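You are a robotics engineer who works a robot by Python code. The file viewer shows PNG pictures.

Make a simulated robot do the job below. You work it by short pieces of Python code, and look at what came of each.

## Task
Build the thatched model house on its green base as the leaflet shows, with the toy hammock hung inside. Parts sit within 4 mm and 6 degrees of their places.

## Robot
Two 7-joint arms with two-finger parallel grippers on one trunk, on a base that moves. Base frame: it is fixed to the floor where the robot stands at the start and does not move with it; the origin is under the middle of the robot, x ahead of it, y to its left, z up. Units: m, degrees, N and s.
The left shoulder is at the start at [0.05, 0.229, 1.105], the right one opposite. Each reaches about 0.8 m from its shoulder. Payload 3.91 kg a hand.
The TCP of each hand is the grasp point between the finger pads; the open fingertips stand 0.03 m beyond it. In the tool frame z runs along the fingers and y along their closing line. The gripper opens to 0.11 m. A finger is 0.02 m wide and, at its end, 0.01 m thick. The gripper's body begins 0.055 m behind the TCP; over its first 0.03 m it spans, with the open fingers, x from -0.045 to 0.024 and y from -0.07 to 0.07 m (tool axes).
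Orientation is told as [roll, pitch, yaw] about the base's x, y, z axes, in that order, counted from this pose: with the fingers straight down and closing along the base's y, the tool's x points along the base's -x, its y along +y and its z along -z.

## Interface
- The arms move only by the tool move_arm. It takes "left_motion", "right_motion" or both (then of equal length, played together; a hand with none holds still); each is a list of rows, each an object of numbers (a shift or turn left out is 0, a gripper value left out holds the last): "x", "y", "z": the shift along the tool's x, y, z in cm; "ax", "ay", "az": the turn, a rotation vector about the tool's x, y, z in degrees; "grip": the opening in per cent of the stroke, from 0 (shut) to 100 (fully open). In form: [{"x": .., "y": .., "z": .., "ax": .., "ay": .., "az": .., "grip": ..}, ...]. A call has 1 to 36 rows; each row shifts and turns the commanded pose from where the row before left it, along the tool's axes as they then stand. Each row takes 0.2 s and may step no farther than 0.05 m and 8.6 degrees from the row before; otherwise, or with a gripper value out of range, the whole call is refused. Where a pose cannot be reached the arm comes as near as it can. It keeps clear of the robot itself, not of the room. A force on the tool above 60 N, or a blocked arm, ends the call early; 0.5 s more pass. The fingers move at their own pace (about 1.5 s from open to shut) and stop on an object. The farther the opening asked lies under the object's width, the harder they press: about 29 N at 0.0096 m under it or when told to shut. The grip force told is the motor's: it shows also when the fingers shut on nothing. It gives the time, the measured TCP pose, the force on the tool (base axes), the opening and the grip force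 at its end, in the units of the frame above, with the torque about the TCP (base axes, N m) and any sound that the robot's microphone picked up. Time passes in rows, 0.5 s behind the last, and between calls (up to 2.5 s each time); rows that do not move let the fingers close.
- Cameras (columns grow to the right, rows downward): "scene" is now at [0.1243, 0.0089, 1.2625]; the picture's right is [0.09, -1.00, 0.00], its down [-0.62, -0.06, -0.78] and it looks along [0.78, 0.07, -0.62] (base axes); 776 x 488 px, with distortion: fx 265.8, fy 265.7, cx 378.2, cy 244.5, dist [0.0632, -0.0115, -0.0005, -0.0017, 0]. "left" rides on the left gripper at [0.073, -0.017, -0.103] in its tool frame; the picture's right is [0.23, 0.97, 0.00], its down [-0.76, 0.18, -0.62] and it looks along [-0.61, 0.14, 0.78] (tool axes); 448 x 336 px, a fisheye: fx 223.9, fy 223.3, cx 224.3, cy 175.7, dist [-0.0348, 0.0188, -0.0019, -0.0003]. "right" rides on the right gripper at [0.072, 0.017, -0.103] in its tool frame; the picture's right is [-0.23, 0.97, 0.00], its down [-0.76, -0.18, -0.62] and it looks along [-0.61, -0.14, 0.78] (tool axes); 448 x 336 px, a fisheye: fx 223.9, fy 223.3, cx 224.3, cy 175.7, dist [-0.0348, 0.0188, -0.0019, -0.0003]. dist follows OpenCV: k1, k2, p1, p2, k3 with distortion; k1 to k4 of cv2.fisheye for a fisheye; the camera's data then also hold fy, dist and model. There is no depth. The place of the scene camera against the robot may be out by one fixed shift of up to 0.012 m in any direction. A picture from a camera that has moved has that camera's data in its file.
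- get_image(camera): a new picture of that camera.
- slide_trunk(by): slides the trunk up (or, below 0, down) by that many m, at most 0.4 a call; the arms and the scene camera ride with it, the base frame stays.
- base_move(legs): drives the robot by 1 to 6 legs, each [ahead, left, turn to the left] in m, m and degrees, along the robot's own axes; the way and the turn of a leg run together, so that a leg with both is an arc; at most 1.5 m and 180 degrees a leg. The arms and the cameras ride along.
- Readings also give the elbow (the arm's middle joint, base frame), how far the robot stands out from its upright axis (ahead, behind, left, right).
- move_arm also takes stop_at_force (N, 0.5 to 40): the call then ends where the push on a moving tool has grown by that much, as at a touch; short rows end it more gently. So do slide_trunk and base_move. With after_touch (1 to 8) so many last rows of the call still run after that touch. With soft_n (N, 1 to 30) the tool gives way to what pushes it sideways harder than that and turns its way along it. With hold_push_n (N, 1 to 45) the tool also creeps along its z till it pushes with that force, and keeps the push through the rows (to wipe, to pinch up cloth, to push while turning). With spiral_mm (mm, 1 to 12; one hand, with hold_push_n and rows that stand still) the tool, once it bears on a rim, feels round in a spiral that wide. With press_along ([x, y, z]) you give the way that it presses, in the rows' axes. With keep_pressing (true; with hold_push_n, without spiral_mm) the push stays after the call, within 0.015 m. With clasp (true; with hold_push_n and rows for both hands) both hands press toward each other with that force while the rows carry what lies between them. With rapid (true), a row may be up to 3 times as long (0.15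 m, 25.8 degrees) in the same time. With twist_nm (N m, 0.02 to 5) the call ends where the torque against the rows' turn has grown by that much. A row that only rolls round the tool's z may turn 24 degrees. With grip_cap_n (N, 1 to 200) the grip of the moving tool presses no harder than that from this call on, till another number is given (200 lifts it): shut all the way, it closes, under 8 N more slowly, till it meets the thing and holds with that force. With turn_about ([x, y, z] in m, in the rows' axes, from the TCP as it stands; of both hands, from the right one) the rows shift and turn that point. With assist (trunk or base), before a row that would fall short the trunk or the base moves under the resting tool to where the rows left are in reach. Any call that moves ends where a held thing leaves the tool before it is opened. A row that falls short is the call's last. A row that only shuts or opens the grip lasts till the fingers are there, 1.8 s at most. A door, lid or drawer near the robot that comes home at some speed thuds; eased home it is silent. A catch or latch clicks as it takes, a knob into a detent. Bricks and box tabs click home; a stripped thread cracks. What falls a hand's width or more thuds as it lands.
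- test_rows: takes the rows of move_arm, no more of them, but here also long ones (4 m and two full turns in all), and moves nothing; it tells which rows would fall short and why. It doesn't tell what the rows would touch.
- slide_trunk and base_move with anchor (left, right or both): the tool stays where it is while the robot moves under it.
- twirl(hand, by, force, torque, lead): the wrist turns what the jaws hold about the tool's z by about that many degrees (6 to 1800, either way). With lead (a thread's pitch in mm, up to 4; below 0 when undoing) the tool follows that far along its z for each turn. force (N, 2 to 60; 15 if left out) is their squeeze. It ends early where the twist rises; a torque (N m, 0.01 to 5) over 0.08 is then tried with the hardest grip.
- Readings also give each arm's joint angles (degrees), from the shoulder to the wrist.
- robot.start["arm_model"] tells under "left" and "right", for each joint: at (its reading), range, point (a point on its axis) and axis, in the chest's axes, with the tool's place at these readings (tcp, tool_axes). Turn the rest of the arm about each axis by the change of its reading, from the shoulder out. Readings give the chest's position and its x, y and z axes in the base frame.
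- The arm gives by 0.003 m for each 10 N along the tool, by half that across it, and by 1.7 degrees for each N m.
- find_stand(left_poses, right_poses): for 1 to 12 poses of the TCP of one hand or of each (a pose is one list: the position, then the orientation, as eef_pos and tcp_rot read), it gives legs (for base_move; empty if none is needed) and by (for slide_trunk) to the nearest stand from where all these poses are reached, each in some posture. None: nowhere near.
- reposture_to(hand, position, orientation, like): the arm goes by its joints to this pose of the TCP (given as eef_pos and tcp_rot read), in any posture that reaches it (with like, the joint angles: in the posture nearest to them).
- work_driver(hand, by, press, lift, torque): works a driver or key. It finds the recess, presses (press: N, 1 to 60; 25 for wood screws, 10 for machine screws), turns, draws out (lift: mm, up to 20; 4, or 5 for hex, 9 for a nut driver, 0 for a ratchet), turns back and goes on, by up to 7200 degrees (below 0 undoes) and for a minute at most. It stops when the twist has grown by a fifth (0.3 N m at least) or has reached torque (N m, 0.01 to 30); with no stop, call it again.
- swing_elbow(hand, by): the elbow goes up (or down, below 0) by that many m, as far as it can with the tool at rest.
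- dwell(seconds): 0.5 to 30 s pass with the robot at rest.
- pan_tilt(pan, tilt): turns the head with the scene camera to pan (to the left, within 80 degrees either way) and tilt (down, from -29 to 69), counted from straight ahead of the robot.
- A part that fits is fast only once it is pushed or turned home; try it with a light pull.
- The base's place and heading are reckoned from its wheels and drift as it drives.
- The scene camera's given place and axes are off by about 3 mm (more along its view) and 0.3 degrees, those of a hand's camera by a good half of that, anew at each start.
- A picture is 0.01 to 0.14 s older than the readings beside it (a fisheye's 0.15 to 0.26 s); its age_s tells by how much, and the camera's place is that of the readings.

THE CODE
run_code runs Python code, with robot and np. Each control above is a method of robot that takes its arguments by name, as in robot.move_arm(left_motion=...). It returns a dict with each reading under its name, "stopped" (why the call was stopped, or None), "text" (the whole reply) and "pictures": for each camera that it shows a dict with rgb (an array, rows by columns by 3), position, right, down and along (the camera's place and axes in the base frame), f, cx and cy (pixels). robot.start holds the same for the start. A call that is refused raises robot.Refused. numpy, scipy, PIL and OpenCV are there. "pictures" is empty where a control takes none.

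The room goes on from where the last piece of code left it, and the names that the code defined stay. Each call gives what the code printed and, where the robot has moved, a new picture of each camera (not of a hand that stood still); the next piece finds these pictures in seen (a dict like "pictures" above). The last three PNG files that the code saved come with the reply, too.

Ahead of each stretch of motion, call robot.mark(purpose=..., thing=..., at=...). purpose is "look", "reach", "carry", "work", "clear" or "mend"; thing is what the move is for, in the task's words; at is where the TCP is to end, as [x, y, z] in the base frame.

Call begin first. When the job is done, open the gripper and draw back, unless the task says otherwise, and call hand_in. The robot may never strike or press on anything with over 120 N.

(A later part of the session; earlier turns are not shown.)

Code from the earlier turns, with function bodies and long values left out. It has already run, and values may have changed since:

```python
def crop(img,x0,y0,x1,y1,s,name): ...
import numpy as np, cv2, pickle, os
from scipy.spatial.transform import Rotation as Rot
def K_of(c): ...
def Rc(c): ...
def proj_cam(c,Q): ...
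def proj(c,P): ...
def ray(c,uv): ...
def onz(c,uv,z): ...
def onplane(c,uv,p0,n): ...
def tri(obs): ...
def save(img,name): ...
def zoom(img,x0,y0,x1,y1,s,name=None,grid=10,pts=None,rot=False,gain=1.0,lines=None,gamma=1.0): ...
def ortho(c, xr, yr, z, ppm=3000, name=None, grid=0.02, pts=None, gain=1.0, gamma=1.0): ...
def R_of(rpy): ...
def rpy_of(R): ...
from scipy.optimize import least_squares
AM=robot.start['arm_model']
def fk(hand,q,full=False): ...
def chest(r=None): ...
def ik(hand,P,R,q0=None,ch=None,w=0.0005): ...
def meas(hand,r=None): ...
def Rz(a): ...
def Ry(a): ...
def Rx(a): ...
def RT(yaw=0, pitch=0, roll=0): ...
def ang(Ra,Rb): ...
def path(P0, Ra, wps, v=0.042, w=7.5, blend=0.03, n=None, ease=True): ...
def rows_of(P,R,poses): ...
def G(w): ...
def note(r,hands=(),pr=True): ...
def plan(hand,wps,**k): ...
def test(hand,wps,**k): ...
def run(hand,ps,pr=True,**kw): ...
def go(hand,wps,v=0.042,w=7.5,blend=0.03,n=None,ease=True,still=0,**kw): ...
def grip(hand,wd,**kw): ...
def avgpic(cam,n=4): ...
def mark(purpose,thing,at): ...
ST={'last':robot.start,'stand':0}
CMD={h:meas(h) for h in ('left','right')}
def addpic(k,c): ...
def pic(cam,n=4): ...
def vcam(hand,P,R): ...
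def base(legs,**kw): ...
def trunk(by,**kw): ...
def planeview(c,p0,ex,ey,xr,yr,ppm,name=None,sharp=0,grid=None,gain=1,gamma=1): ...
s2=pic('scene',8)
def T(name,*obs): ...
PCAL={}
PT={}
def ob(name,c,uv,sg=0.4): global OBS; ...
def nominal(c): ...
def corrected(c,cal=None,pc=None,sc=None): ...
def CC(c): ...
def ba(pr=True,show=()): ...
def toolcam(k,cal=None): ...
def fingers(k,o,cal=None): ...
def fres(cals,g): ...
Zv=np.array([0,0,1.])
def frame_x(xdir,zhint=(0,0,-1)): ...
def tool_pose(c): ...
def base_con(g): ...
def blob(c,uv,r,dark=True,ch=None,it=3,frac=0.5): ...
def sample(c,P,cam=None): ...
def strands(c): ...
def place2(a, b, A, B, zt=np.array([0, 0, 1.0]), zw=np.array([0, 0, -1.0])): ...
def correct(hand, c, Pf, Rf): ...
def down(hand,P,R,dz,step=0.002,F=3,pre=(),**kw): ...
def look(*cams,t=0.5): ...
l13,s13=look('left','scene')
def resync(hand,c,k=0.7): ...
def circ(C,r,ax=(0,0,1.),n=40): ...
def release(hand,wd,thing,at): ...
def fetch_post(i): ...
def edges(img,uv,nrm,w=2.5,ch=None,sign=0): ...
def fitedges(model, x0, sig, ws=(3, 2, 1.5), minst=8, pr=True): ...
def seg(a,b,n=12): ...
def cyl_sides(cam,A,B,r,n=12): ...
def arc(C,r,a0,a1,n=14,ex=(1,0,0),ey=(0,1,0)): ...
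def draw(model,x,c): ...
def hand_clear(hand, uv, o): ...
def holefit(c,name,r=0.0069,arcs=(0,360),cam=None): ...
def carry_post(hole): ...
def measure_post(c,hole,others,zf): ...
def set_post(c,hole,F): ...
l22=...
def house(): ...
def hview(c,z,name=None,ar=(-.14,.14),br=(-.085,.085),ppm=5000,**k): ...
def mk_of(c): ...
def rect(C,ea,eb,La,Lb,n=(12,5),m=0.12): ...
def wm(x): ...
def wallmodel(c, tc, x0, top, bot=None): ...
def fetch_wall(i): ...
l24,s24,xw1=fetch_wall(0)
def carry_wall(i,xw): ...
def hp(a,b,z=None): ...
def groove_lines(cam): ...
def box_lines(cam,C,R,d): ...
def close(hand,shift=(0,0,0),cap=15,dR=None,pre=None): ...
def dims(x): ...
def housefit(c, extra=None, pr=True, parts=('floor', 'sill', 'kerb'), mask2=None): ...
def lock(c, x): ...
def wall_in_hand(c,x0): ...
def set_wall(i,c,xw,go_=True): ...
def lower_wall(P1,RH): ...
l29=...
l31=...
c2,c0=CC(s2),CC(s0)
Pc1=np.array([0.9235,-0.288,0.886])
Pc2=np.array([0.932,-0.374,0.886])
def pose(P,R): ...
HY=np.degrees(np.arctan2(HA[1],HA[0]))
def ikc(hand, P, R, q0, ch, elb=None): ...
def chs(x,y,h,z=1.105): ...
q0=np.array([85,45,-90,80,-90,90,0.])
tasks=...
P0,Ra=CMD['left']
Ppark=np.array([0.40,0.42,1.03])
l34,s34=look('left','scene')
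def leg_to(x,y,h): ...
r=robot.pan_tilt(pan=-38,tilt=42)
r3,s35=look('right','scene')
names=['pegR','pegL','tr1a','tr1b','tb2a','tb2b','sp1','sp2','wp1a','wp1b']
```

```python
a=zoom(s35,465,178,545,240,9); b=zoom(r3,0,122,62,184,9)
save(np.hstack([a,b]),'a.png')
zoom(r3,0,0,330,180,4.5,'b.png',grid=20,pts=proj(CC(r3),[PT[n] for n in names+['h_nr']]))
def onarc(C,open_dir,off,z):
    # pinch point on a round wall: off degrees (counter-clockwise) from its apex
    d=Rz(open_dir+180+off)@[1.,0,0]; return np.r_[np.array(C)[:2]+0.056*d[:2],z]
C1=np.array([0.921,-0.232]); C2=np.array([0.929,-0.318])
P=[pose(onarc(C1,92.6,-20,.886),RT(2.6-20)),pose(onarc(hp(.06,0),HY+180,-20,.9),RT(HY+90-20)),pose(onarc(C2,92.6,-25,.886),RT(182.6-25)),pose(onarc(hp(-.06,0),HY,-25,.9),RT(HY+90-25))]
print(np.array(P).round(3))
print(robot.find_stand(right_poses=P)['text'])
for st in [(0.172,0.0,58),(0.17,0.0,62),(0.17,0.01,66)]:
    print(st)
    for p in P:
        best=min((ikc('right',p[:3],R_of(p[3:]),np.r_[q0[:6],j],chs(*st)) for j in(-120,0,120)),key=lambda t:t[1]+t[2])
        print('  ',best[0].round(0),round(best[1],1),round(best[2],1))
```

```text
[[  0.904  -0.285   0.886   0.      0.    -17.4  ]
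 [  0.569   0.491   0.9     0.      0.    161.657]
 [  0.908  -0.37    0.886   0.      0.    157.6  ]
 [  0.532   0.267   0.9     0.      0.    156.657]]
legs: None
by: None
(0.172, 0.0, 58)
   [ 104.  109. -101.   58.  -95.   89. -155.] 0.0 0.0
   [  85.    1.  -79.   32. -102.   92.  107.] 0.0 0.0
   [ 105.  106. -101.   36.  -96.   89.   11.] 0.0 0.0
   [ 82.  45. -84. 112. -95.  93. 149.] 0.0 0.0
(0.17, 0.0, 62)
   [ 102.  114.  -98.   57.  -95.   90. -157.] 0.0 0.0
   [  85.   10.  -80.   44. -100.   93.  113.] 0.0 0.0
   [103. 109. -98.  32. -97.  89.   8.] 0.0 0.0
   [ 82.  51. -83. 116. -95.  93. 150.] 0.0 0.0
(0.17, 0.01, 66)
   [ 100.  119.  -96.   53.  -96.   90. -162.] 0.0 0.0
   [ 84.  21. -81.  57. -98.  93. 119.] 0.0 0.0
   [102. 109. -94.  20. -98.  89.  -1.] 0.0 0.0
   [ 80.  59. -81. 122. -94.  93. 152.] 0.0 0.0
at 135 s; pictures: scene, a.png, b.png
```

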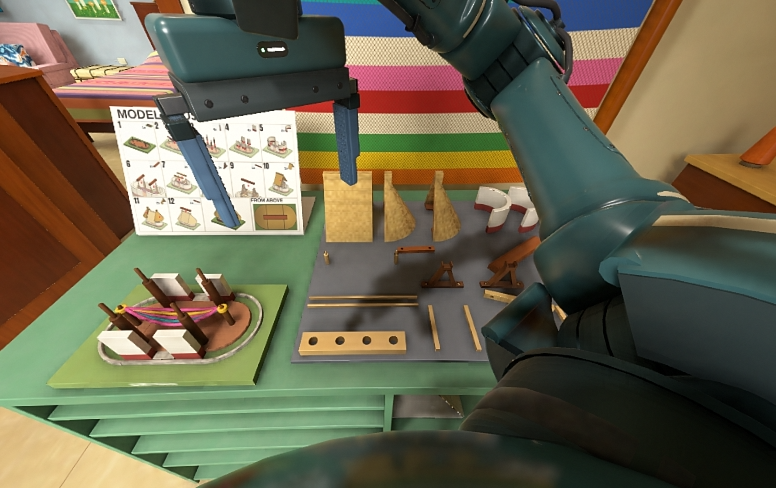

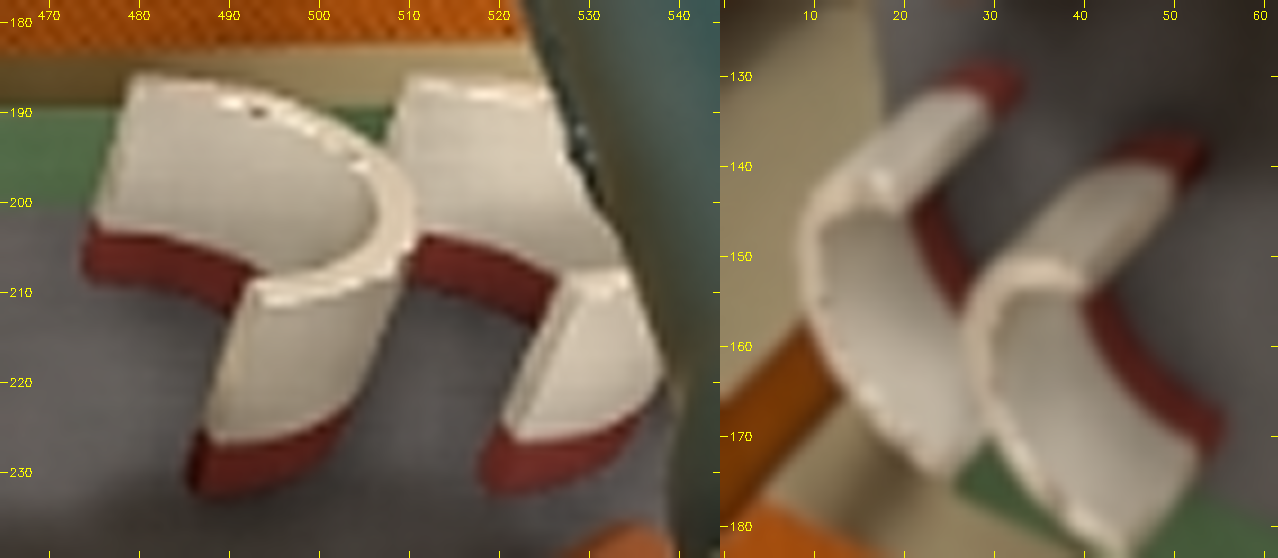

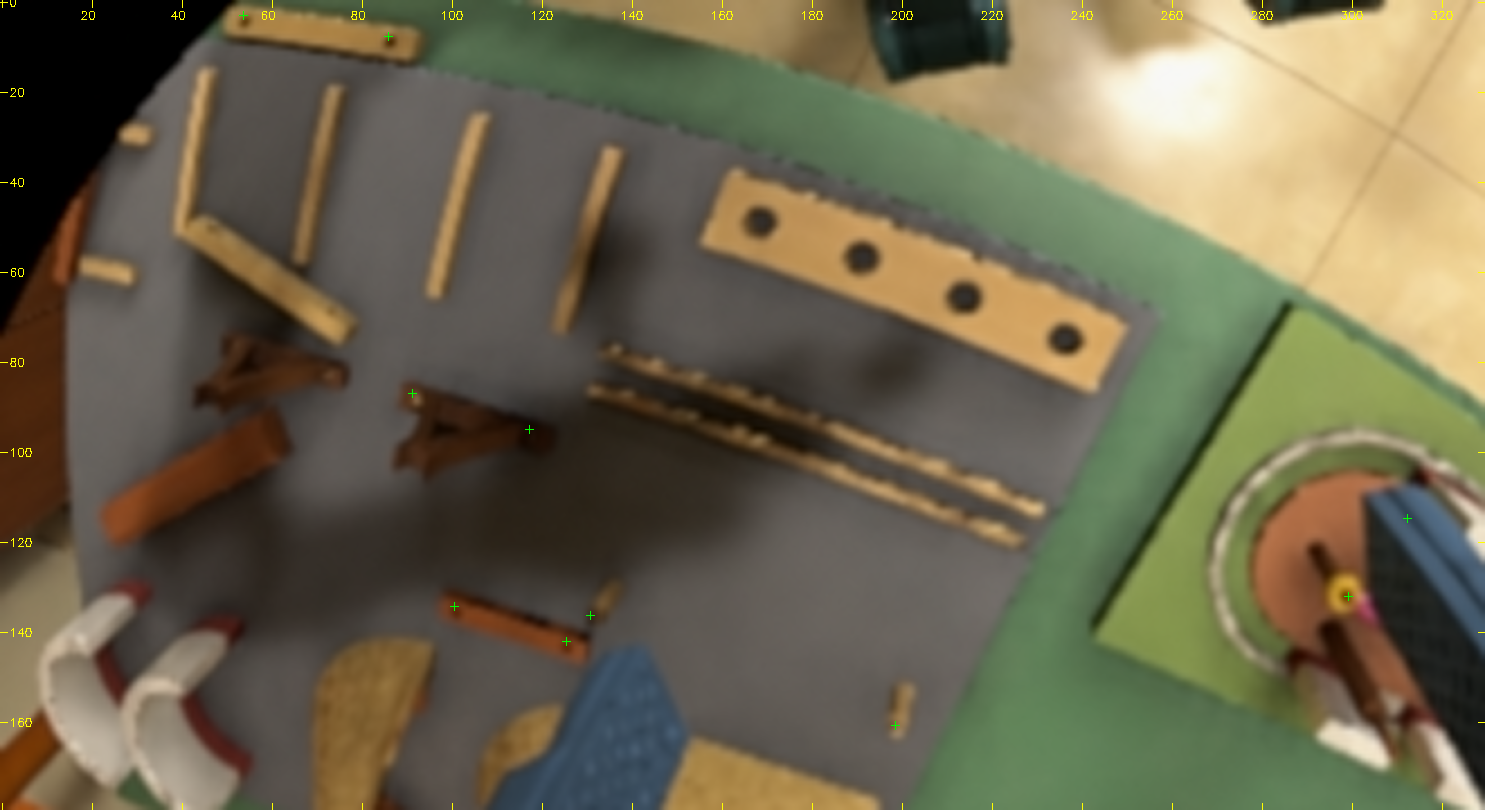

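```python
for n,u in [('ft4',(168.3,48.6)),('ft3',(191,56.6)),('ft2',(213.7,65.6)),('ft1',(236.3,75))]: ob(n,r3,blob(r3,u,6.5)[0],.3)
for n,u in [('ft1',(313,341)),('ft2',(340,340.7)),('ft3',(366.7,340.4)),('ft4',(393.3,340))]: ob(n,s35,blob(s35,u,7.5)[0],.3)
ob('wp1a',r3,(86.1,8.7),.5); ob('wp1b',r3,(54,4.3),.6); ob('tb2a',r3,(125.5,143),.5); ob('tb2b',r3,(101,135.2),.5); ob('pegR',r3,(298.6,132.3),.6); ob('tr1b',r3,(92,88.3),.6); ob('pegRf',r3,(292.2,121.8),.7)
for n,c in [('ft1',l31),('ft2',l31),('ft3',l31),('ft4',l31),('ft1',l24),('ft2',l24),('ft3',l24),('ft4',l24),('ft2',l29),('ft3',l29),('ft4',l29)]:
    u=proj(CC(c),PT[n])[0]
    if hand_clear('left',np.array([u+[0,8],u-[9,0],u-[0,10]]),c['opening']).all() and u[1]>11:
        v=holefit(c,n,r=0.0071); ob(n,c,v,.25)
keepP=dict(PCAL)
ba(show=('ft','pegR','tb2','wp1'))
mark('reach','round wall',Pc1)
r=base([leg_to(0.168,0.0,60)])
r4,s36=look('right','scene')
```

```text
fit [0.7  0.45] +- [0.2  0.24] res [(28, -0.4)]
fit [-0.4   1.02] +- [0.24 0.22] res [(28, -0.4)]
fit [-0.75  0.89] +- [0.22 0.31] res [(28, -0.5)]
fit [-0.12  0.12] +- [0.2  0.31] res [(28, -0.6)]
fit [-1.1  -0.03] +- [0.25 0.29] res [(28, -0.5)]
fit [-1.37 -0.09] +- [0.23 0.35] res [(28, -0.6)]
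scene [-2.13 -0.71 -1.31  0.43 -0.08 -0.02] +- [1.01 0.99 1.34 0.13 0.09 0.08]
left [-3.83  0.82  3.49 -0.19  0.05 -0.08] +- [0.48 0.26 0.9  0.09 0.08 0.07]
right [-2.4   0.44  0.27 -0.33  0.06  0.07] +- [0.53 0.4  0.88 0.12 0.1  0.1 ]
stands {0: [3.45, -0.19, 0.08], 1: [2.36, 0.5, 0.07], 2: [0.0, 0.0, 0.0]}
pegR [0.5571 0.2992 0.8777] +- [0.9 0.8 1.1] [(7, [-0.3, 0.4]), (4, [0.1, -0.4]), (16, [0.2, 0.2]), (20, [-0.6, -0.1]), (73, [0.4, 0.9])]
pegRf [0.5573 0.2992 0.8256] +- [0.9 0.8 1.1] [(7, [0.1, 0.3]), (4, [-0.0, -0.3]), (16, [-0.1, 0.1]), (73, [-0.1, -0.1])]
wp1a [ 0.5091 -0.2015  0.81  ] +- [1.4 1.4 2.3] [(0, [-0.1, -0.0]), (1, [-0.1, 0.1]), (3, [0.1, -0.0]), (5, [0.1, -0.2]), (73, [-0.1, 0.1])]
wp1b [ 0.5131 -0.2972  0.81  ] +- [1.6 1.7 2.3] [(0, [-0.1, 0.1]), (1, [-0.5, -0.0]), (3, [-0.2, -0.1]), (5, [0.0, -0.1]), (73, [-0.1, -0.1])]
tb2a [ 0.7783 -0.0106  0.8185] +- [1.  1.1 1.5] [(7, [0.0, 0.0]), (5, [0.0, 0.1]), (12, [0.0, -0.0]), (73, [0.2, 0.1])]
tb2b [ 0.7845 -0.0787  0.8185] +- [1.6 1.3 1.5] [(7, [0.1, 0.1]), (5, [0.0, 0.0]), (73, [0.1, 0.1])]
e2_far [ 0.7688 -0.0183  0.8554] +- [1.  1.1 1.6] [(11, [0.1, -0.1]), (10, [-1.4, -1.2]), (12, [0.0, 0.0])]
ft1 [0.528  0.1477 0.8252] +- [0.8 0.7 1. ] [(26, [-0.2, -0.2]), (7, [0.2, 0.1]), (4, [-0.0, 0.1]), (28, [0.0, 0.5]), (73, [0.1, 0.1]), (74, [-0.1, -0.1]), (50, [0.1, -0.1])]
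ft2 [0.5305 0.1017 0.8252] +- [0.8 0.7 1. ] [(26, [0.1, 0.0]), (7, [0.3, -0.1]), (4, [0.1, 0.1]), (28, [0.1, 0.4]), (73, [0.1, -0.1]), (74, [0.0, -0.1]), (50, [-0.1, -0.1])]
ft3 [0.5328 0.0556 0.8252] +- [0.8 0.8 1. ] [(7, [0.3, -0.1]), (4, [0.1, 0.4]), (73, [-0.1, -0.1]), (74, [0.0, 0.0]), (50, [-0.0, 0.1]), (60, [-0.0, -0.0])]
ft4 [0.5351 0.0097 0.8252] +- [0.8 0.8 1. ] [(7, [0.1, -0.2]), (4, [0.3, 0.1]), (73, [-0.1, -0.1]), (74, [-0.0, 0.1]), (64, [0.1, 0.0]), (60, [-0.2, -0.0])]
t=136.4 left pos [-0.0455  0.4715  1.0292] rot [0.2, 0.1, 140.0] d(mm) [0. 0. 0.] da 0.0 F [0.0, -0.5, 0.2] T [-0.01, -0.01, 0.02] open 0.0501 gf 0.1 q [87.3, 93.8, -64.0, 120.5, -77.3, 110.0, -71.1] pic 71
t=136.4 right pos [0.445  0.217  1.1438] rot [0.0, -0.1, 60.2] d(mm) [0. 0. 0.] da 0.0 F [-0.1, 0.7, -0.5] T [-0.03, 0.05, -0.02] open 0.1099 gf 0.0 q [108.8, 36.2, -65.2, 112.5, -59.6, 115.2, -93.3] pic 73
  | stops so far: 1
[0.1712, 0.0006, 60.3] [0.1674, -0.0001, 1.1036] [0.374, 0.295, 0.6, 0.465]
t=136.9 right pos [0.4451 0.2171 1.1437] rot [0.0, -0.1, 60.2] d(mm) [ 0.1  0.1 -0.1] da 0.0 F [0.7, 1.0, -0.3] T [0.01, 0.03, 0.01] open 0.1099 gf 0.1 q [108.8, 36.2, -65.2, 112.5, -59.6, 115.2, -93.3] pic 73
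  | stops so far: 1
at 137 s; pictures: scene, right, left
```

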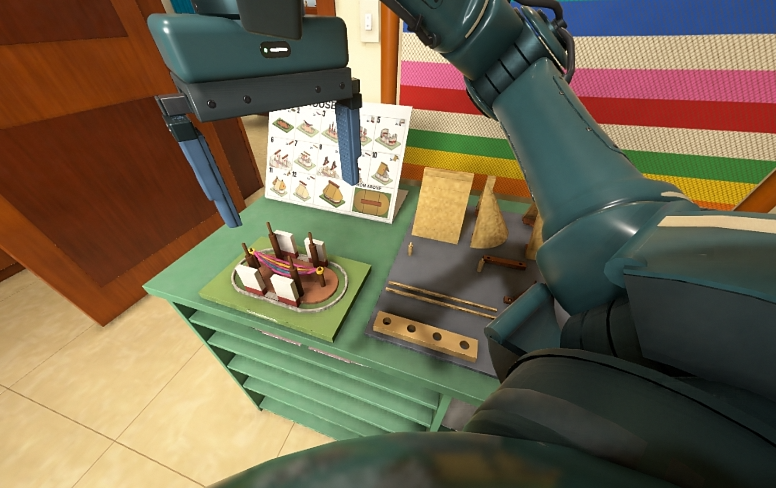

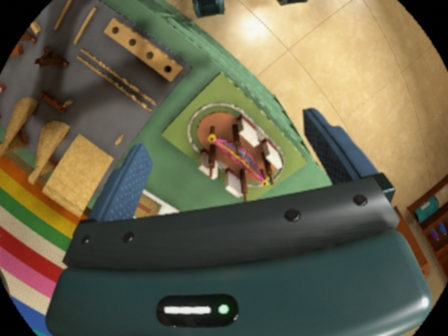

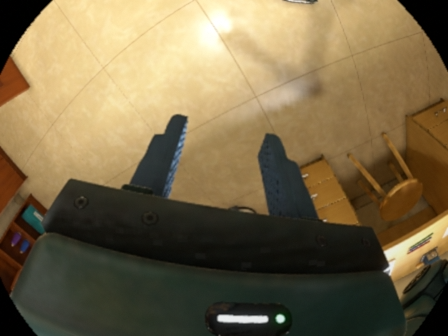

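```python
def auto_blob(n,c,r=6.5,sg=.3):
    u=proj(CC(c),PT[n])[0]; v,rad=blob(c,u,r); print(n,c['id'],(v-u).round(1),round(rad,1)); ob(n,c,v,sg)
for n in('ft1','ft2','ft3','ft4'): auto_blob(n,r4,5.8); auto_blob(n,s36,7.2)
a=zoom(r4,175,95,295,205,6.5,pts=proj(CC(r4),[PT['pegR'],PT['pegL'],PT['pegRf']])); b=zoom(s36,225,215,355,325,6.5,pts=proj(CC(s36),[PT['pegR'],PT['pegL'],PT['pegRf']]))
save(np.hstack([a,b]),'a.png')
ba(show=('ft1','pegR'))
HC,HA,HB=house(); HY=np.degrees(np.arctan2(HA[1],HA[0])); print(HC,HY)
RI,RO=0.0506,0.0616
def cw(C,yaw,z,r,a0,a1,n=20):
    # points on a round wall that opens toward yaw; angles from its apex
    ex=Rz(yaw+180)@[1.,0,0]; return arc(np.r_[C[0],C[1],z],r,a0,a1,n,ex,np.cross(Zv,ex))
cs,cr,c2=CC(s35),CC(r3),CC(s2)
def cm(x):
    out=[]; z=x[6]*1e-3
    A,ya=x[0:2]*1e-3,x[2]; B,yb=x[3:5]*1e-3,x[5]
    end=lambda C,y,a,r,z0,z1: seg(cw(C,y,z0,r,a,a,1)[0],cw(C,y,z1,r,a,a,1)[0],10)
    S=s35['rgb']; Q=r3['rgb']
    out+=[(cs,S,cw(A,ya,z,RO,0,85)),(cs,S,cw(A,ya,z,RI,-85,0)),(cs,S,cw(A,ya,z-.07,RO,-85,-45)),(cs,S,cw(A,ya,z-.07,RI,50,85)),(cs,S,end(A,ya,89,RO,z-.06,z-.005)),(cs,S,end(A,ya,-89,RI,z-.06,z-.005))]
    out+=[(cs,S,cw(B,yb,z,RO,55,85)),(cs,S,cw(B,yb,z-.07,RO,-85,-55)),(cs,S,end(B,yb,89,RO,z-.03,z-.005)),(cs,S,end(B,yb,-89,RI,z-.06,z-.005))]
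    out+=[(c2,s2['rgb'],cw(B,yb,z,RO,-10,85)),(c2,s2['rgb'],cw(B,yb,z-.07,RO,-85,-40))]
    for C,y in((A,ya),(B,yb)): out+=[(cr,Q,cw(C,y,z,RO,-20,80)),(cr,Q,cw(C,y,z-.07,RI,0,50))]
    return out
xc=fitedges(cm,[923,-231,92.6,931,-317,92.6,879],[4,4,1,4,4,1,1],ws=(3,2,1.5))
save(np.hstack([zoom(s35,465,178,545,240,9,lines=draw(cm,xc,s35)),zoom(r3,0,122,62,184,9,lines=draw(cm,xc,r3))]),'b.png')
```

```text
ft1 75 [ 1.4 -0.1] 3.7
ft1 76 [0.3 0.3] 4.1
ft2 75 [1.1 0.1] 3.7
ft2 76 [0.4 0. ] 4.2
ft3 75 [1.7 0. ] 3.7
ft3 76 [0.1 0.1] 4.4
ft4 75 [1.3 0.2] 3.5
ft4 76 [ 0.4 -0.1] 4.5
scene [-1.33 -0.45 -0.96  0.33 -0.07  0.  ] +- [0.94 0.92 1.32 0.12 0.08 0.08]
left [-3.97  0.83  3.66 -0.17  0.06 -0.07] +- [0.47 0.26 0.9  0.09 0.08 0.07]
right [-2.57  0.47  0.24 -0.27  0.04  0.04] +- [0.52 0.39 0.88 0.12 0.1  0.1 ]
stands {0: [2.6, -0.28, 0.17], 1: [1.52, 0.58, 0.16], 2: [-0.78, 0.35, 0.06], 3: [0.0, 0.0, 0.0]}
pegR [0.5558 0.3001 0.8776] +- [1.1 0.9 1.1] [(7, [-0.3, 0.4]), (4, [0.1, -0.4]), (16, [0.2, 0.2]), (20, [-0.6, -0.1]), (73, [0.4, 0.9])]
pegRf [0.5559 0.3001 0.8254] +- [1.1 1.  1.1] [(7, [0.1, 0.3]), (4, [-0.0, -0.3]), (16, [-0.1, 0.1]), (73, [-0.1, -0.1])]
e2_far [ 0.7679 -0.0171  0.8549] +- [1.1 1.4 1.6] [(11, [0.1, -0.1]), (10, [-1.7, -1.3]), (12, [0.0, 0.0])]
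ft1 [0.5269 0.1486 0.8249] +- [0.8 0.8 1. ] [(26, [-0.1, -0.2]), (7, [0.2, 0.2]), (4, [-0.0, 0.0]), (28, [0.1, 0.5]), (73, [0.1, 0.1]), (74, [0.0, -0.1]), (50, [0.2, -0.1]), (75, [-0.1, 0.1]), (76, [-0.1, -0.1])]
[0.5533 0.3801 0.8252] 91.81676938012502
fit [ 924.82 -230.9    93.21  929.02 -316.08   92.97  875.54] +- [1.57 0.77 0.34 1.61 1.   0.4  1.  ] res [(19, 0.1), (20, -0.2), (20, 0.1), (20, 0.3), (10, 0.2), (10, 0.1), (19, 0.7), (20, -0.1), (9, 0.4), (9, 0.1), (19, 0.1), (20, -0.1), (16, -0.6), (15, -0.5), (17, -0.8), (17, -0.3)]
at 137 s; pictures: a.png, b.png
```

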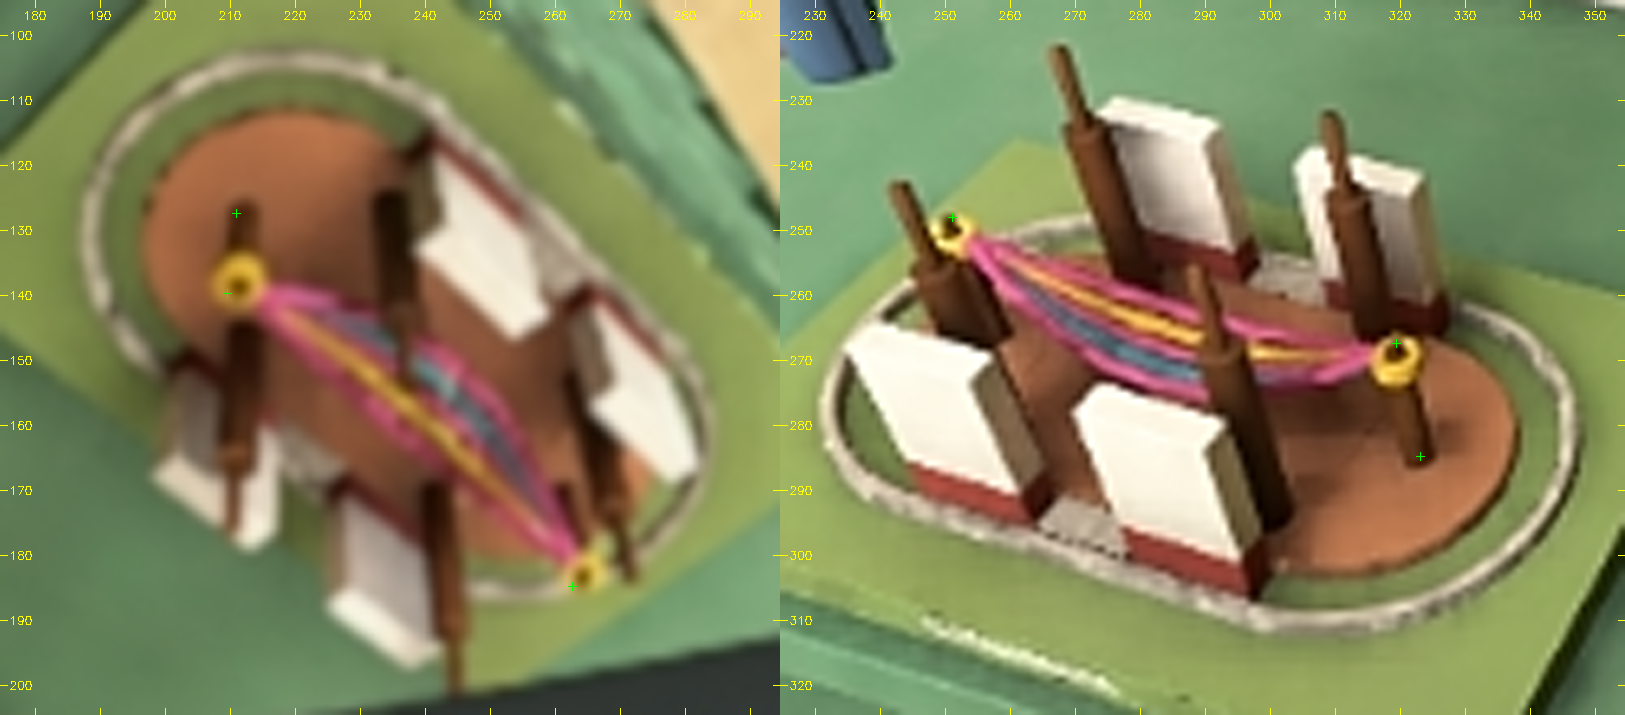

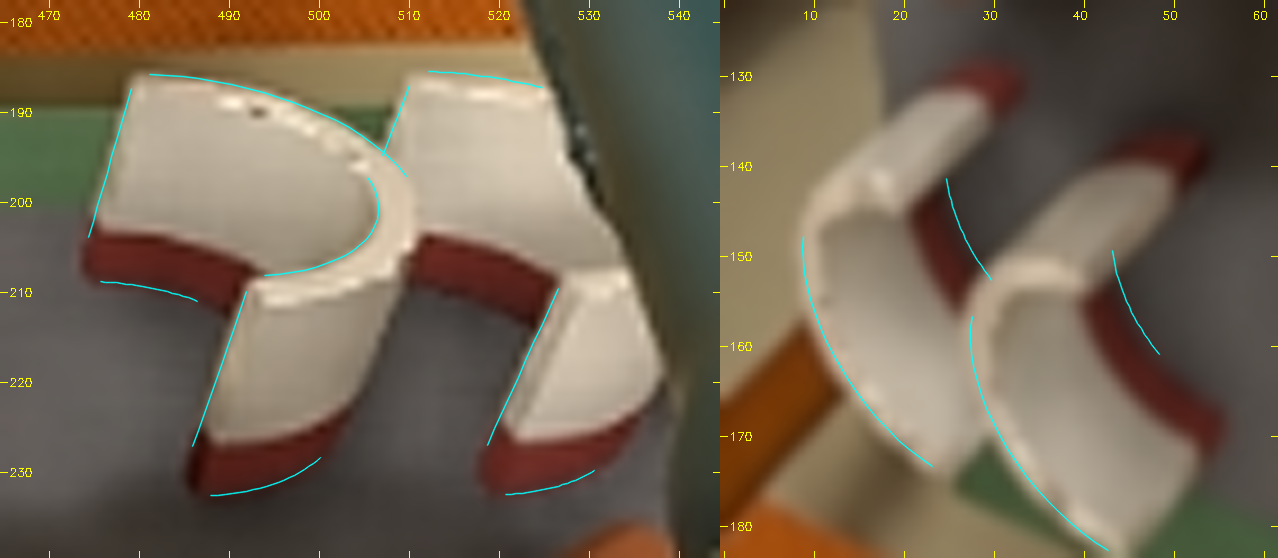

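```python
resync('right',r4,0.6)
C1=np.array([0.923,-0.231]); OFF=-20
Pg=onarc(C1,93,OFF,.886); Rg=RT(3+OFF)
wps=[((0.66,0.0,1.09),RT(25),G(0.06)),(np.r_[Pg[:2]+[-0.02,0.02],0.99],Rg,G(0.04)),(np.r_[Pg[:2],0.945],Rg,G(0.04))]
t=test('right',wps+[(Pg,Rg)],blend=.06)
if 'every row' in t['text']:
    mark('reach','round wall',Pg)
    go('right',wps,blend=.06)
    r5,s37=look('right','scene'); cr=CC(r5)
    L=[proj(cr,cw(C,93,.878,r,-90,90)) for C in(C1,(0.927,-0.316)) for r in(RI,RO)]
    zoom(r5,60,0,400,230,4.5,'a.png',grid=20,lines=L,gamma=.8)
```

```text
resync [-0.  -0.7 -0.1] [ 0.05 -0.15 -0.18]
21 rows: right hand would fall short: row 7, 8, 9, 10, 11, 12, 13, 14, 15, 16, 17 (row 7: joint 1, 6 at its end (1 is at the shoulder); short by 0.031 m and 3.0 degrees; another posture of the arm reaches the last pose; with assist the robot looks for a place from which the rows are in reach)
at 137 s; pictures: scene
```

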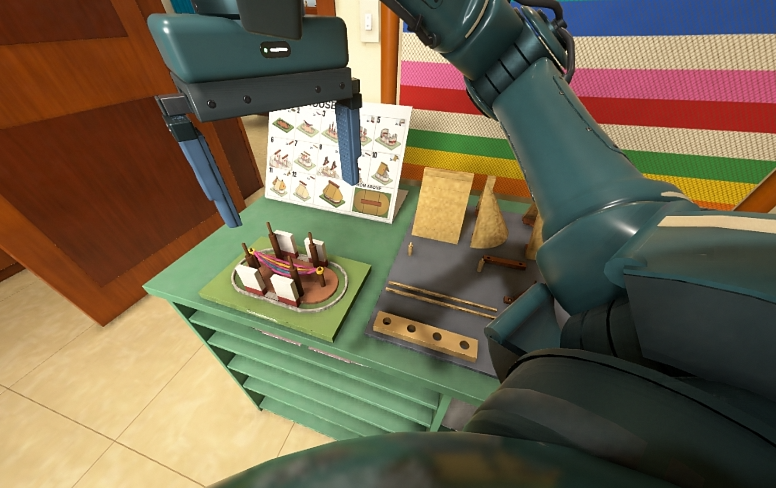

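```python
wps=[((0.60,0.11,1.005),RT(42),G(0.06)),((0.76,-0.15,0.985),RT(8),G(0.04)),(np.r_[Pg[:2]+[-0.015,0.01],0.965],Rg,G(0.04)),(np.r_[Pg[:2],0.945],Rg,G(0.04))]
t=test('right',wps+[(Pg,Rg)],blend=.06)
if 'every row' in t['text']:
    mark('reach','round wall',Pg)
    go('right',wps,blend=.06)
    r5,s37=look('right','scene'); cr=CC(r5)
    L=[proj(cr,cw(C,93,.878,r,-90,90)) for C in(C1,(0.927,-0.316)) for r in(RI,RO)]
    zoom(r5,60,0,400,230,4.5,'a.png',grid=20,lines=L,gamma=.8)
```

```text
21 rows: every row is in reach
t=141.3 right pos [ 0.9072 -0.2847  0.9458] rot [0.0, 0.6, -17.2] d(mm) [ 0.6 -0.1  0.8] da 0.6 F [0.5, 1.1, -0.8] T [-0.03, 0.03, 0.03] open 0.0403 gf 0.0 q [80.7, 109.9, -80.8, 55.0, -87.6, 92.8, -157.4] pic 75
  | right joints allow a turn about the tool's z of: [330.0, -10.0] | stops so far: 1
t=141.8 right pos [ 0.907  -0.2843  0.9463] rot [-0.1, 0.4, -17.1] d(mm) [0.4 0.3 1.3] da 0.4 F [-0.2, 0.2, 0.1] T [0.02, -0.02, -0.01] open 0.0403 gf 0.1 q [80.7, 110.1, -80.7, 55.4, -87.7, 92.7, -157.2] pic 75
  | stops so far: 1
at 142 s; pictures: scene, right, a.png
```

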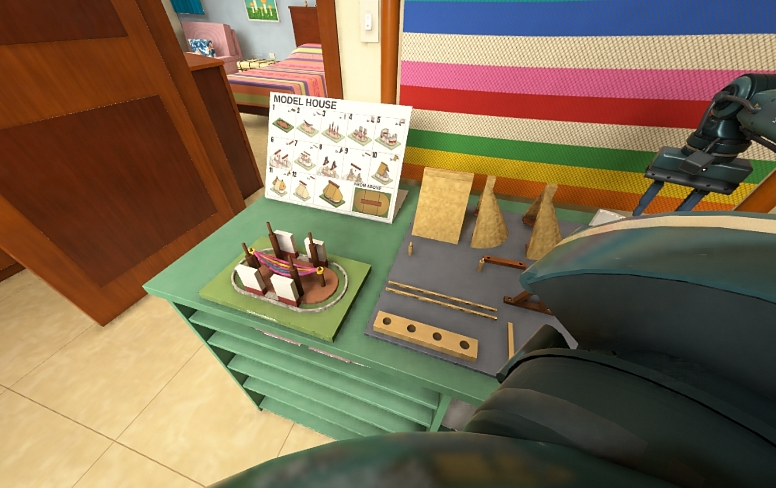

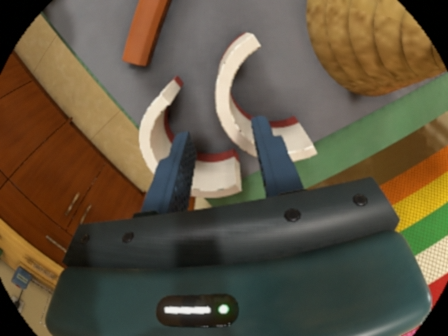

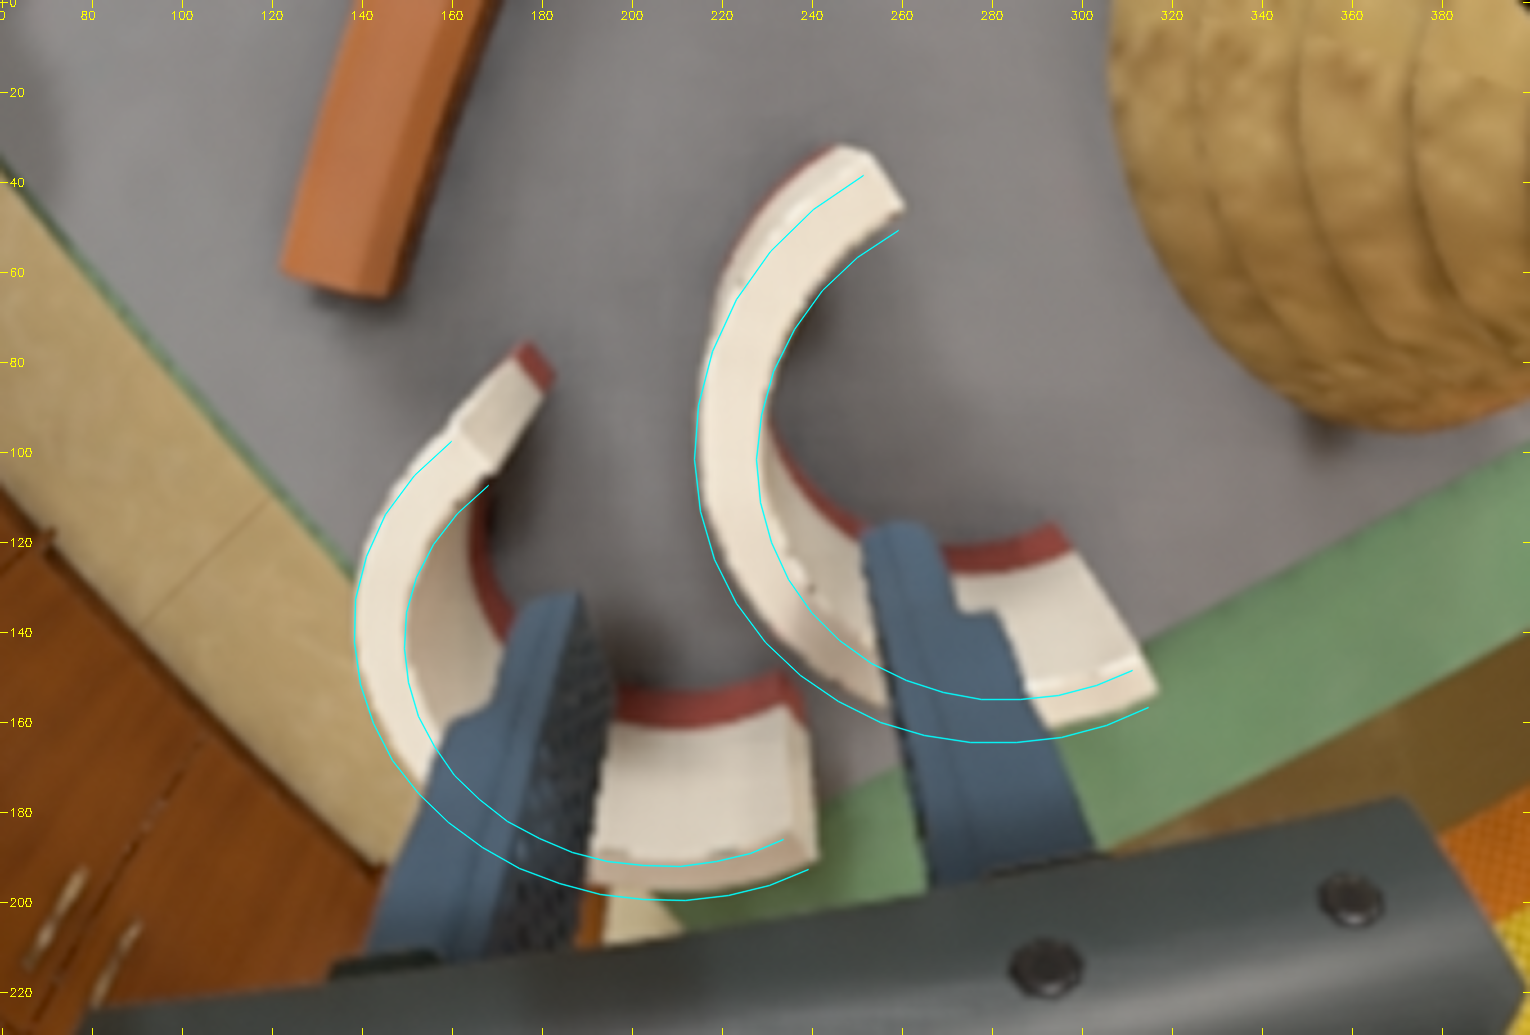

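```python
def cw_edges(cam,c,C,y,z,ri,ro,ae,H=0.07,T=lambda P:P,bottom=None):
    mk=mk_of(c); im=c['rgb']; o=dict(mask=mk)
    out=[(cam,im,T(cw(C,y,z,ro,-ae+3,ae-3,50)),o),(cam,im,T(cw(C,y,z,ri,-ae+3,ae-3,50)),o)]
    for s in(-1,1):
        out.append((cam,im,T(seg(cw(C,y,z,ri+.002,s*ae,s*ae,1)[0],cw(C,y,z,ro-.002,s*ae,s*ae,1)[0],6)),dict(mask=mk,wt=1.5)))
    if bottom is not None: out.append((cam,im,T(cw(C,y,z-H,ri,bottom[0],bottom[1],30)),dict(mask=mk,ch=(-1,1,1))))
    return out
def cm2(x):
    z,ri,ro,ae=x[6]*1e-3,x[7]*1e-3,x[8]*1e-3,x[9]
    return cw_edges(cr,r5,x[0:2]*1e-3,x[2],z,ri,ro,ae,bottom=(0,86))+cw_edges(cr,r5,x[3:5]*1e-3,x[5],z,ri,ro,ae,bottom=(-45,86))
xc=fitedges(cm2,[920,-229,93,924,-314.5,93,879,50.6,61.6,90],[4,4,1.5,4,4,1.5,1.5,.7,.7,1.5],ws=(3.5,2,1.5))
zoom(r5,120,20,330,210,7,'a.png',lines=draw(cm2,xc,r5),gamma=1.2);
```

```text
fit [ 920.35 -228.18   93.21  925.07 -313.57   92.94  877.93   50.75   61.86   90.25] +- [0.32 0.15 0.08 0.33 0.36 0.12 0.77 0.2  0.27 0.16] res [(34, -0.0), (33, 0.1), (6, -0.0), (6, 0.0), (8, -0.0), (32, 0.1), (28, -0.2), (6, 0.0), (4, -0.0), (14, -0.1)]
at 142 s; pictures: a.png
```

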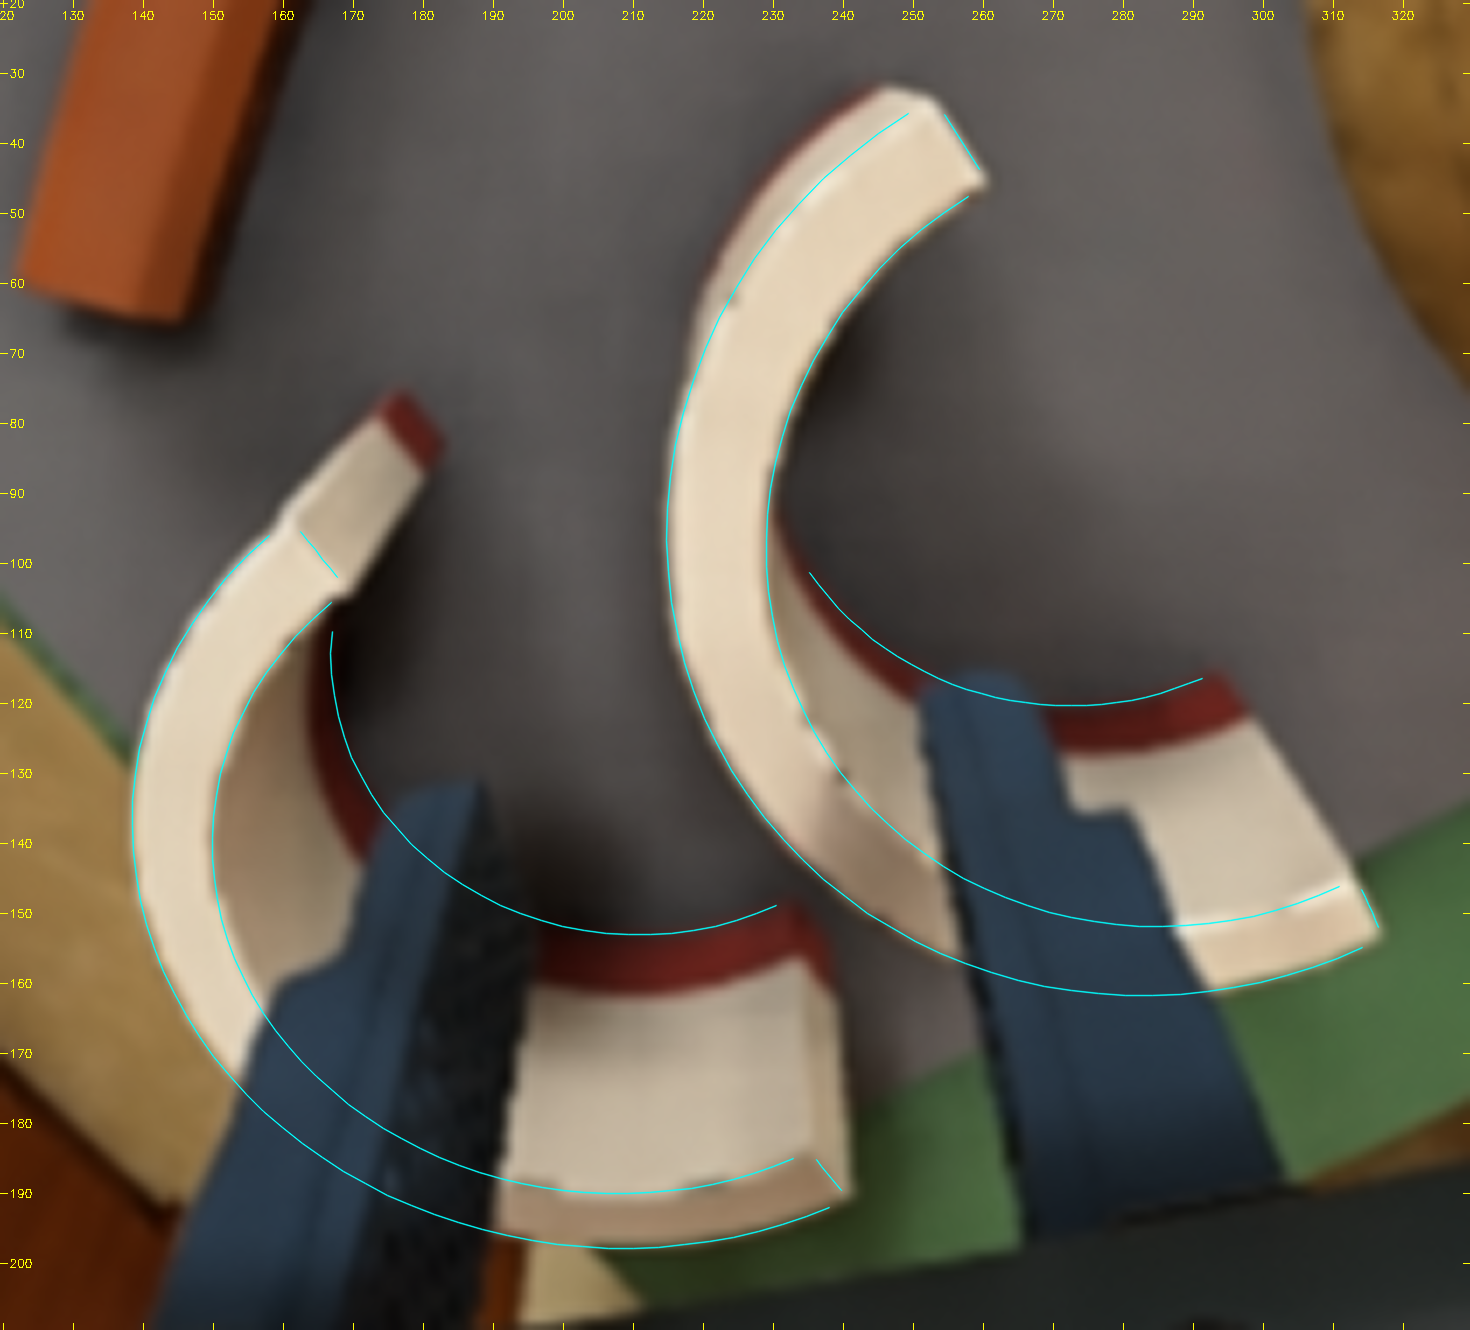

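```python
RI,RO,AE=0.0506,0.0616,90.2
C1=xc[0:2]*1e-3; Y1=xc[2]; C2=xc[3:5]*1e-3; Y2=xc[5]
resync('right',r5,1.0)
Pg=onarc(C1,Y1,OFF,.885); Rg=RT(Y1-90+OFF)
go('right',[(np.r_[Pg[:2],0.925],Rg,G(0.032)),(Pg,Rg,G(0.032))],v=0.025)
r6,s38=look('right','scene')
tr=toolcam('right')
def cw_in_hand(c,off,yawt,x0=None,bottom=(0,86),sig=(2,2,1,2,.5,.5)):
    # the wall in a frame with z up that is tied to the tool: A maps it into the tool frame
    A=np.diag([-1.,1,-1]); d=Rz(yawt+180+off)@[1.,0,0]
    x0=[-56*d[0],-56*d[1],-6,yawt,0,0] if x0 is None else x0
    def TT(x):
        R=Rx(x[4])@Ry(x[5]); return lambda P:(np.array(P)@R.T)@A.T
    m=lambda x:cw_edges(tr,c,x[:2]*1e-3,x[3],x[2]*1e-3,RI,RO,AE,T=TT(x),bottom=bottom)
    x=fitedges(m,x0,sig,ws=(3.5,2,1.5))
    Rw=A@Rx(x[4])@Ry(x[5])@Rz(x[3]); Pw=TT(x)(np.array(x[:3])*1e-3)
    return x,m,Pw,Rw   # Rw: x = the way it opens, z = up; Pw = centre of its top
x6,m,Pw,Rw=cw_in_hand(r6,OFF,90-OFF)
zoom(r6,150,0,400,215,5,'a.png',lines=draw(m,x6,r6),gamma=1.0,grid=20);
```

```text
resync [-0.5  0.3 -0.3] [-0.12  0.26 -0.11]
t=142.9 right pos [ 0.9044 -0.2823  0.8847] rot [0.2, 0.0, -16.5] d(mm) [ 0.2 -0.5 -0.3] da 0.3 F [0.4, -0.8, 1.0] T [0.04, -0.02, -0.03] open 0.032 gf 0.1 q [82.7, 110.2, -94.5, 57.0, -81.5, 81.8, -157.2] pic 77
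  | right joints allow a turn about the tool's z of: [330.0, -10.0] | stops so far: 1
t=143.4 right pos [ 0.9047 -0.2822  0.8848] rot [0.2, 0.0, -16.5] d(mm) [ 0.5 -0.4 -0.2] da 0.3 F [-0.3, -0.4, -0.1] T [0.01, 0.0, -0.01] open 0.032 gf 0.0 q [82.7, 110.1, -94.5, 57.0, -81.5, 81.8, -157.2] pic 77
  | stops so far: 1
fit [ -0.73  56.21  -6.49 110.1   -0.06  -0.06] +- [0.22 0.13 0.49 0.24 0.18 0.15] res [(29, -0.1), (29, 0.2), (6, 0.0), 0, (8, -0.1)]
at 143 s; pictures: scene, right, a.png
```

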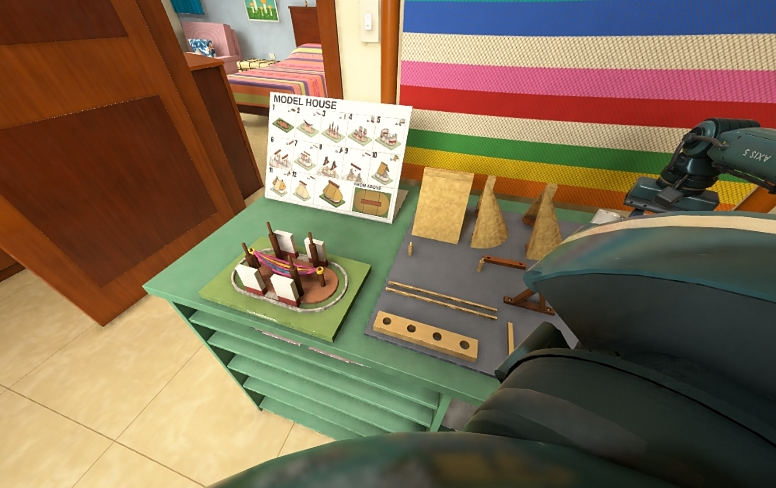

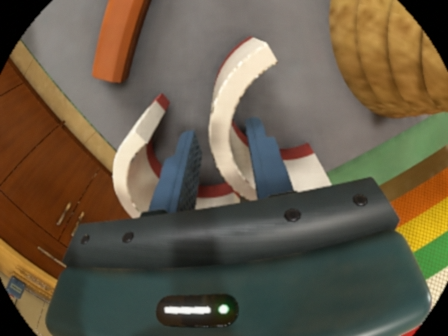

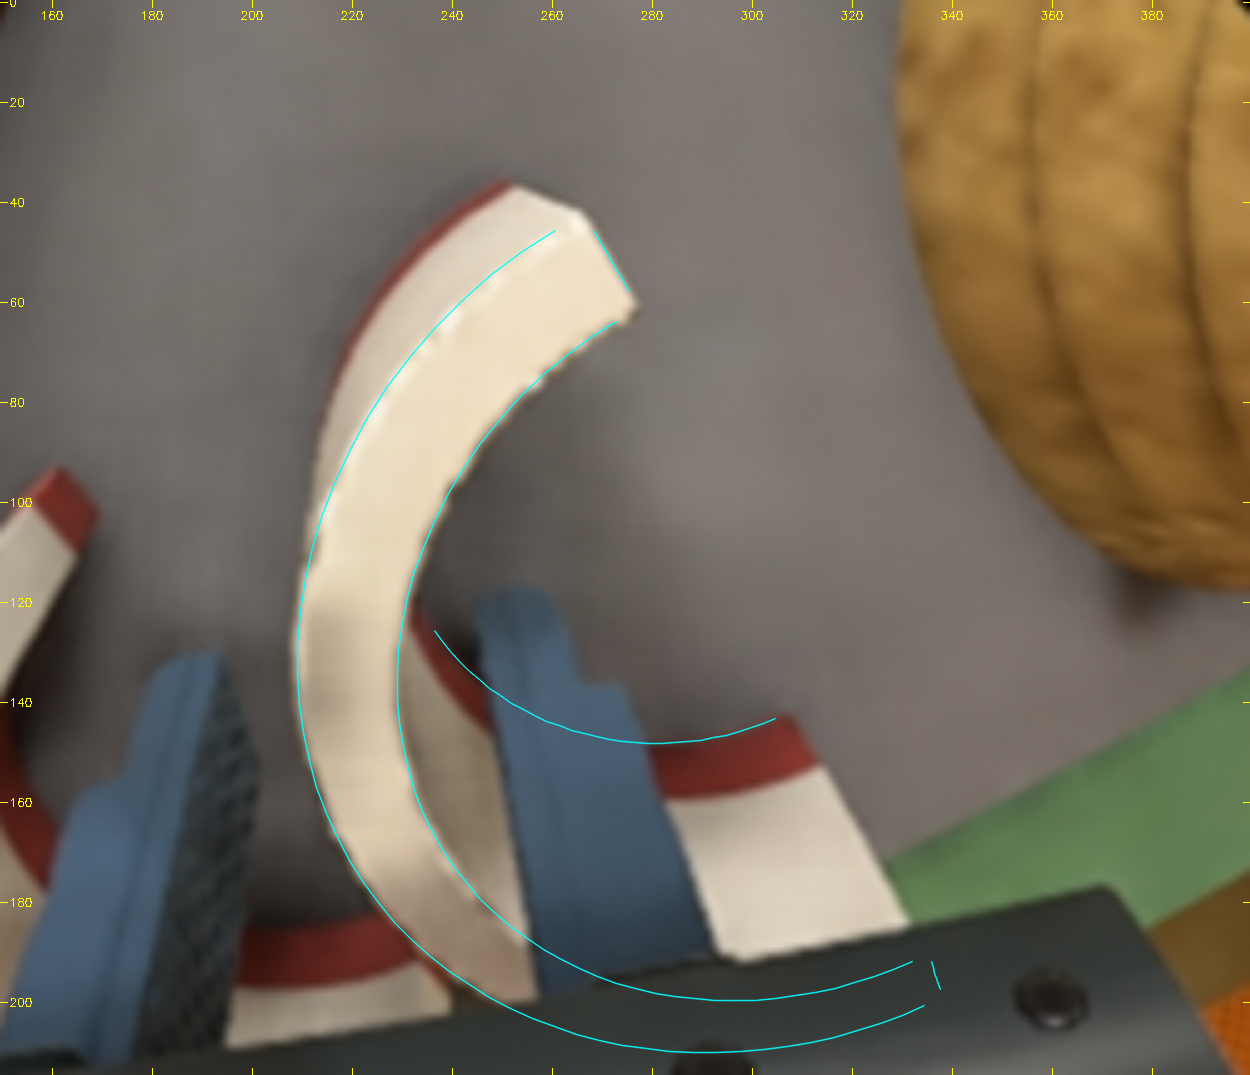

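```python
r=close('right',cap=20)
r7=pic('right',4); x7,m,Pw,Rw=cw_in_hand(r7,OFF,90-OFF,x0=x6)
def cw_target(Pw,Rw,sa,zbot,out=0.0):
    Rt=Rz(HY+(180 if sa>0 else 0))@Rw.T
    return hp(sa*(0.060+out),0,zbot+0.07)-Rt@Pw,Rt
Pf,Rf=cw_target(Pw,Rw,1,HC[2]+0.012,0.004); print(Pf,rpy_of(Rf))
P0,Ra=CMD['right']
wps=[(P0+0.05*Zv,Ra),(P0+[-0.03,0.005,0.10],RT(-22)),((0.75,-0.15,1.0),RT(-70)),((0.66,0.10,1.02),RT(-125)),((0.60,0.35,1.026),RT(-180)),(np.r_[Pf[:2],1.022],Rf),(np.r_[Pf[:2],0.97],Rf),(Pf,Rf)]
t=test('right',wps,blend=.02,w=8)
```

```text
t=144.6 right pos [ 0.9047 -0.282   0.8848] rot [0.2, 0.0, -16.5] d(mm) [ 0.5 -0.2 -0.2] da 0.3 F [-0.8, 1.5, -0.6] T [0.0, 0.01, -0.01] open 0.013 gf 18.3 q [82.7, 110.1, -94.5, 57.0, -81.5, 81.8, -157.2] pic 79
  | right joints allow a turn about the tool's z of: [330.0, -10.0] | stops so far: 1
fit [ -0.41  55.32  -5.71 109.87   0.16  -0.03] +- [0.27 0.18 0.59 0.31 0.37 0.18] res [(14, -0.2), (11, 0.2), (6, -0.0), 0, (10, -0.0)]
[0.568  0.4968 0.9129] [ -0.1598   0.031  161.9491]
31 rows: every row is in reach
at 145 s; pictures: scene, right
```

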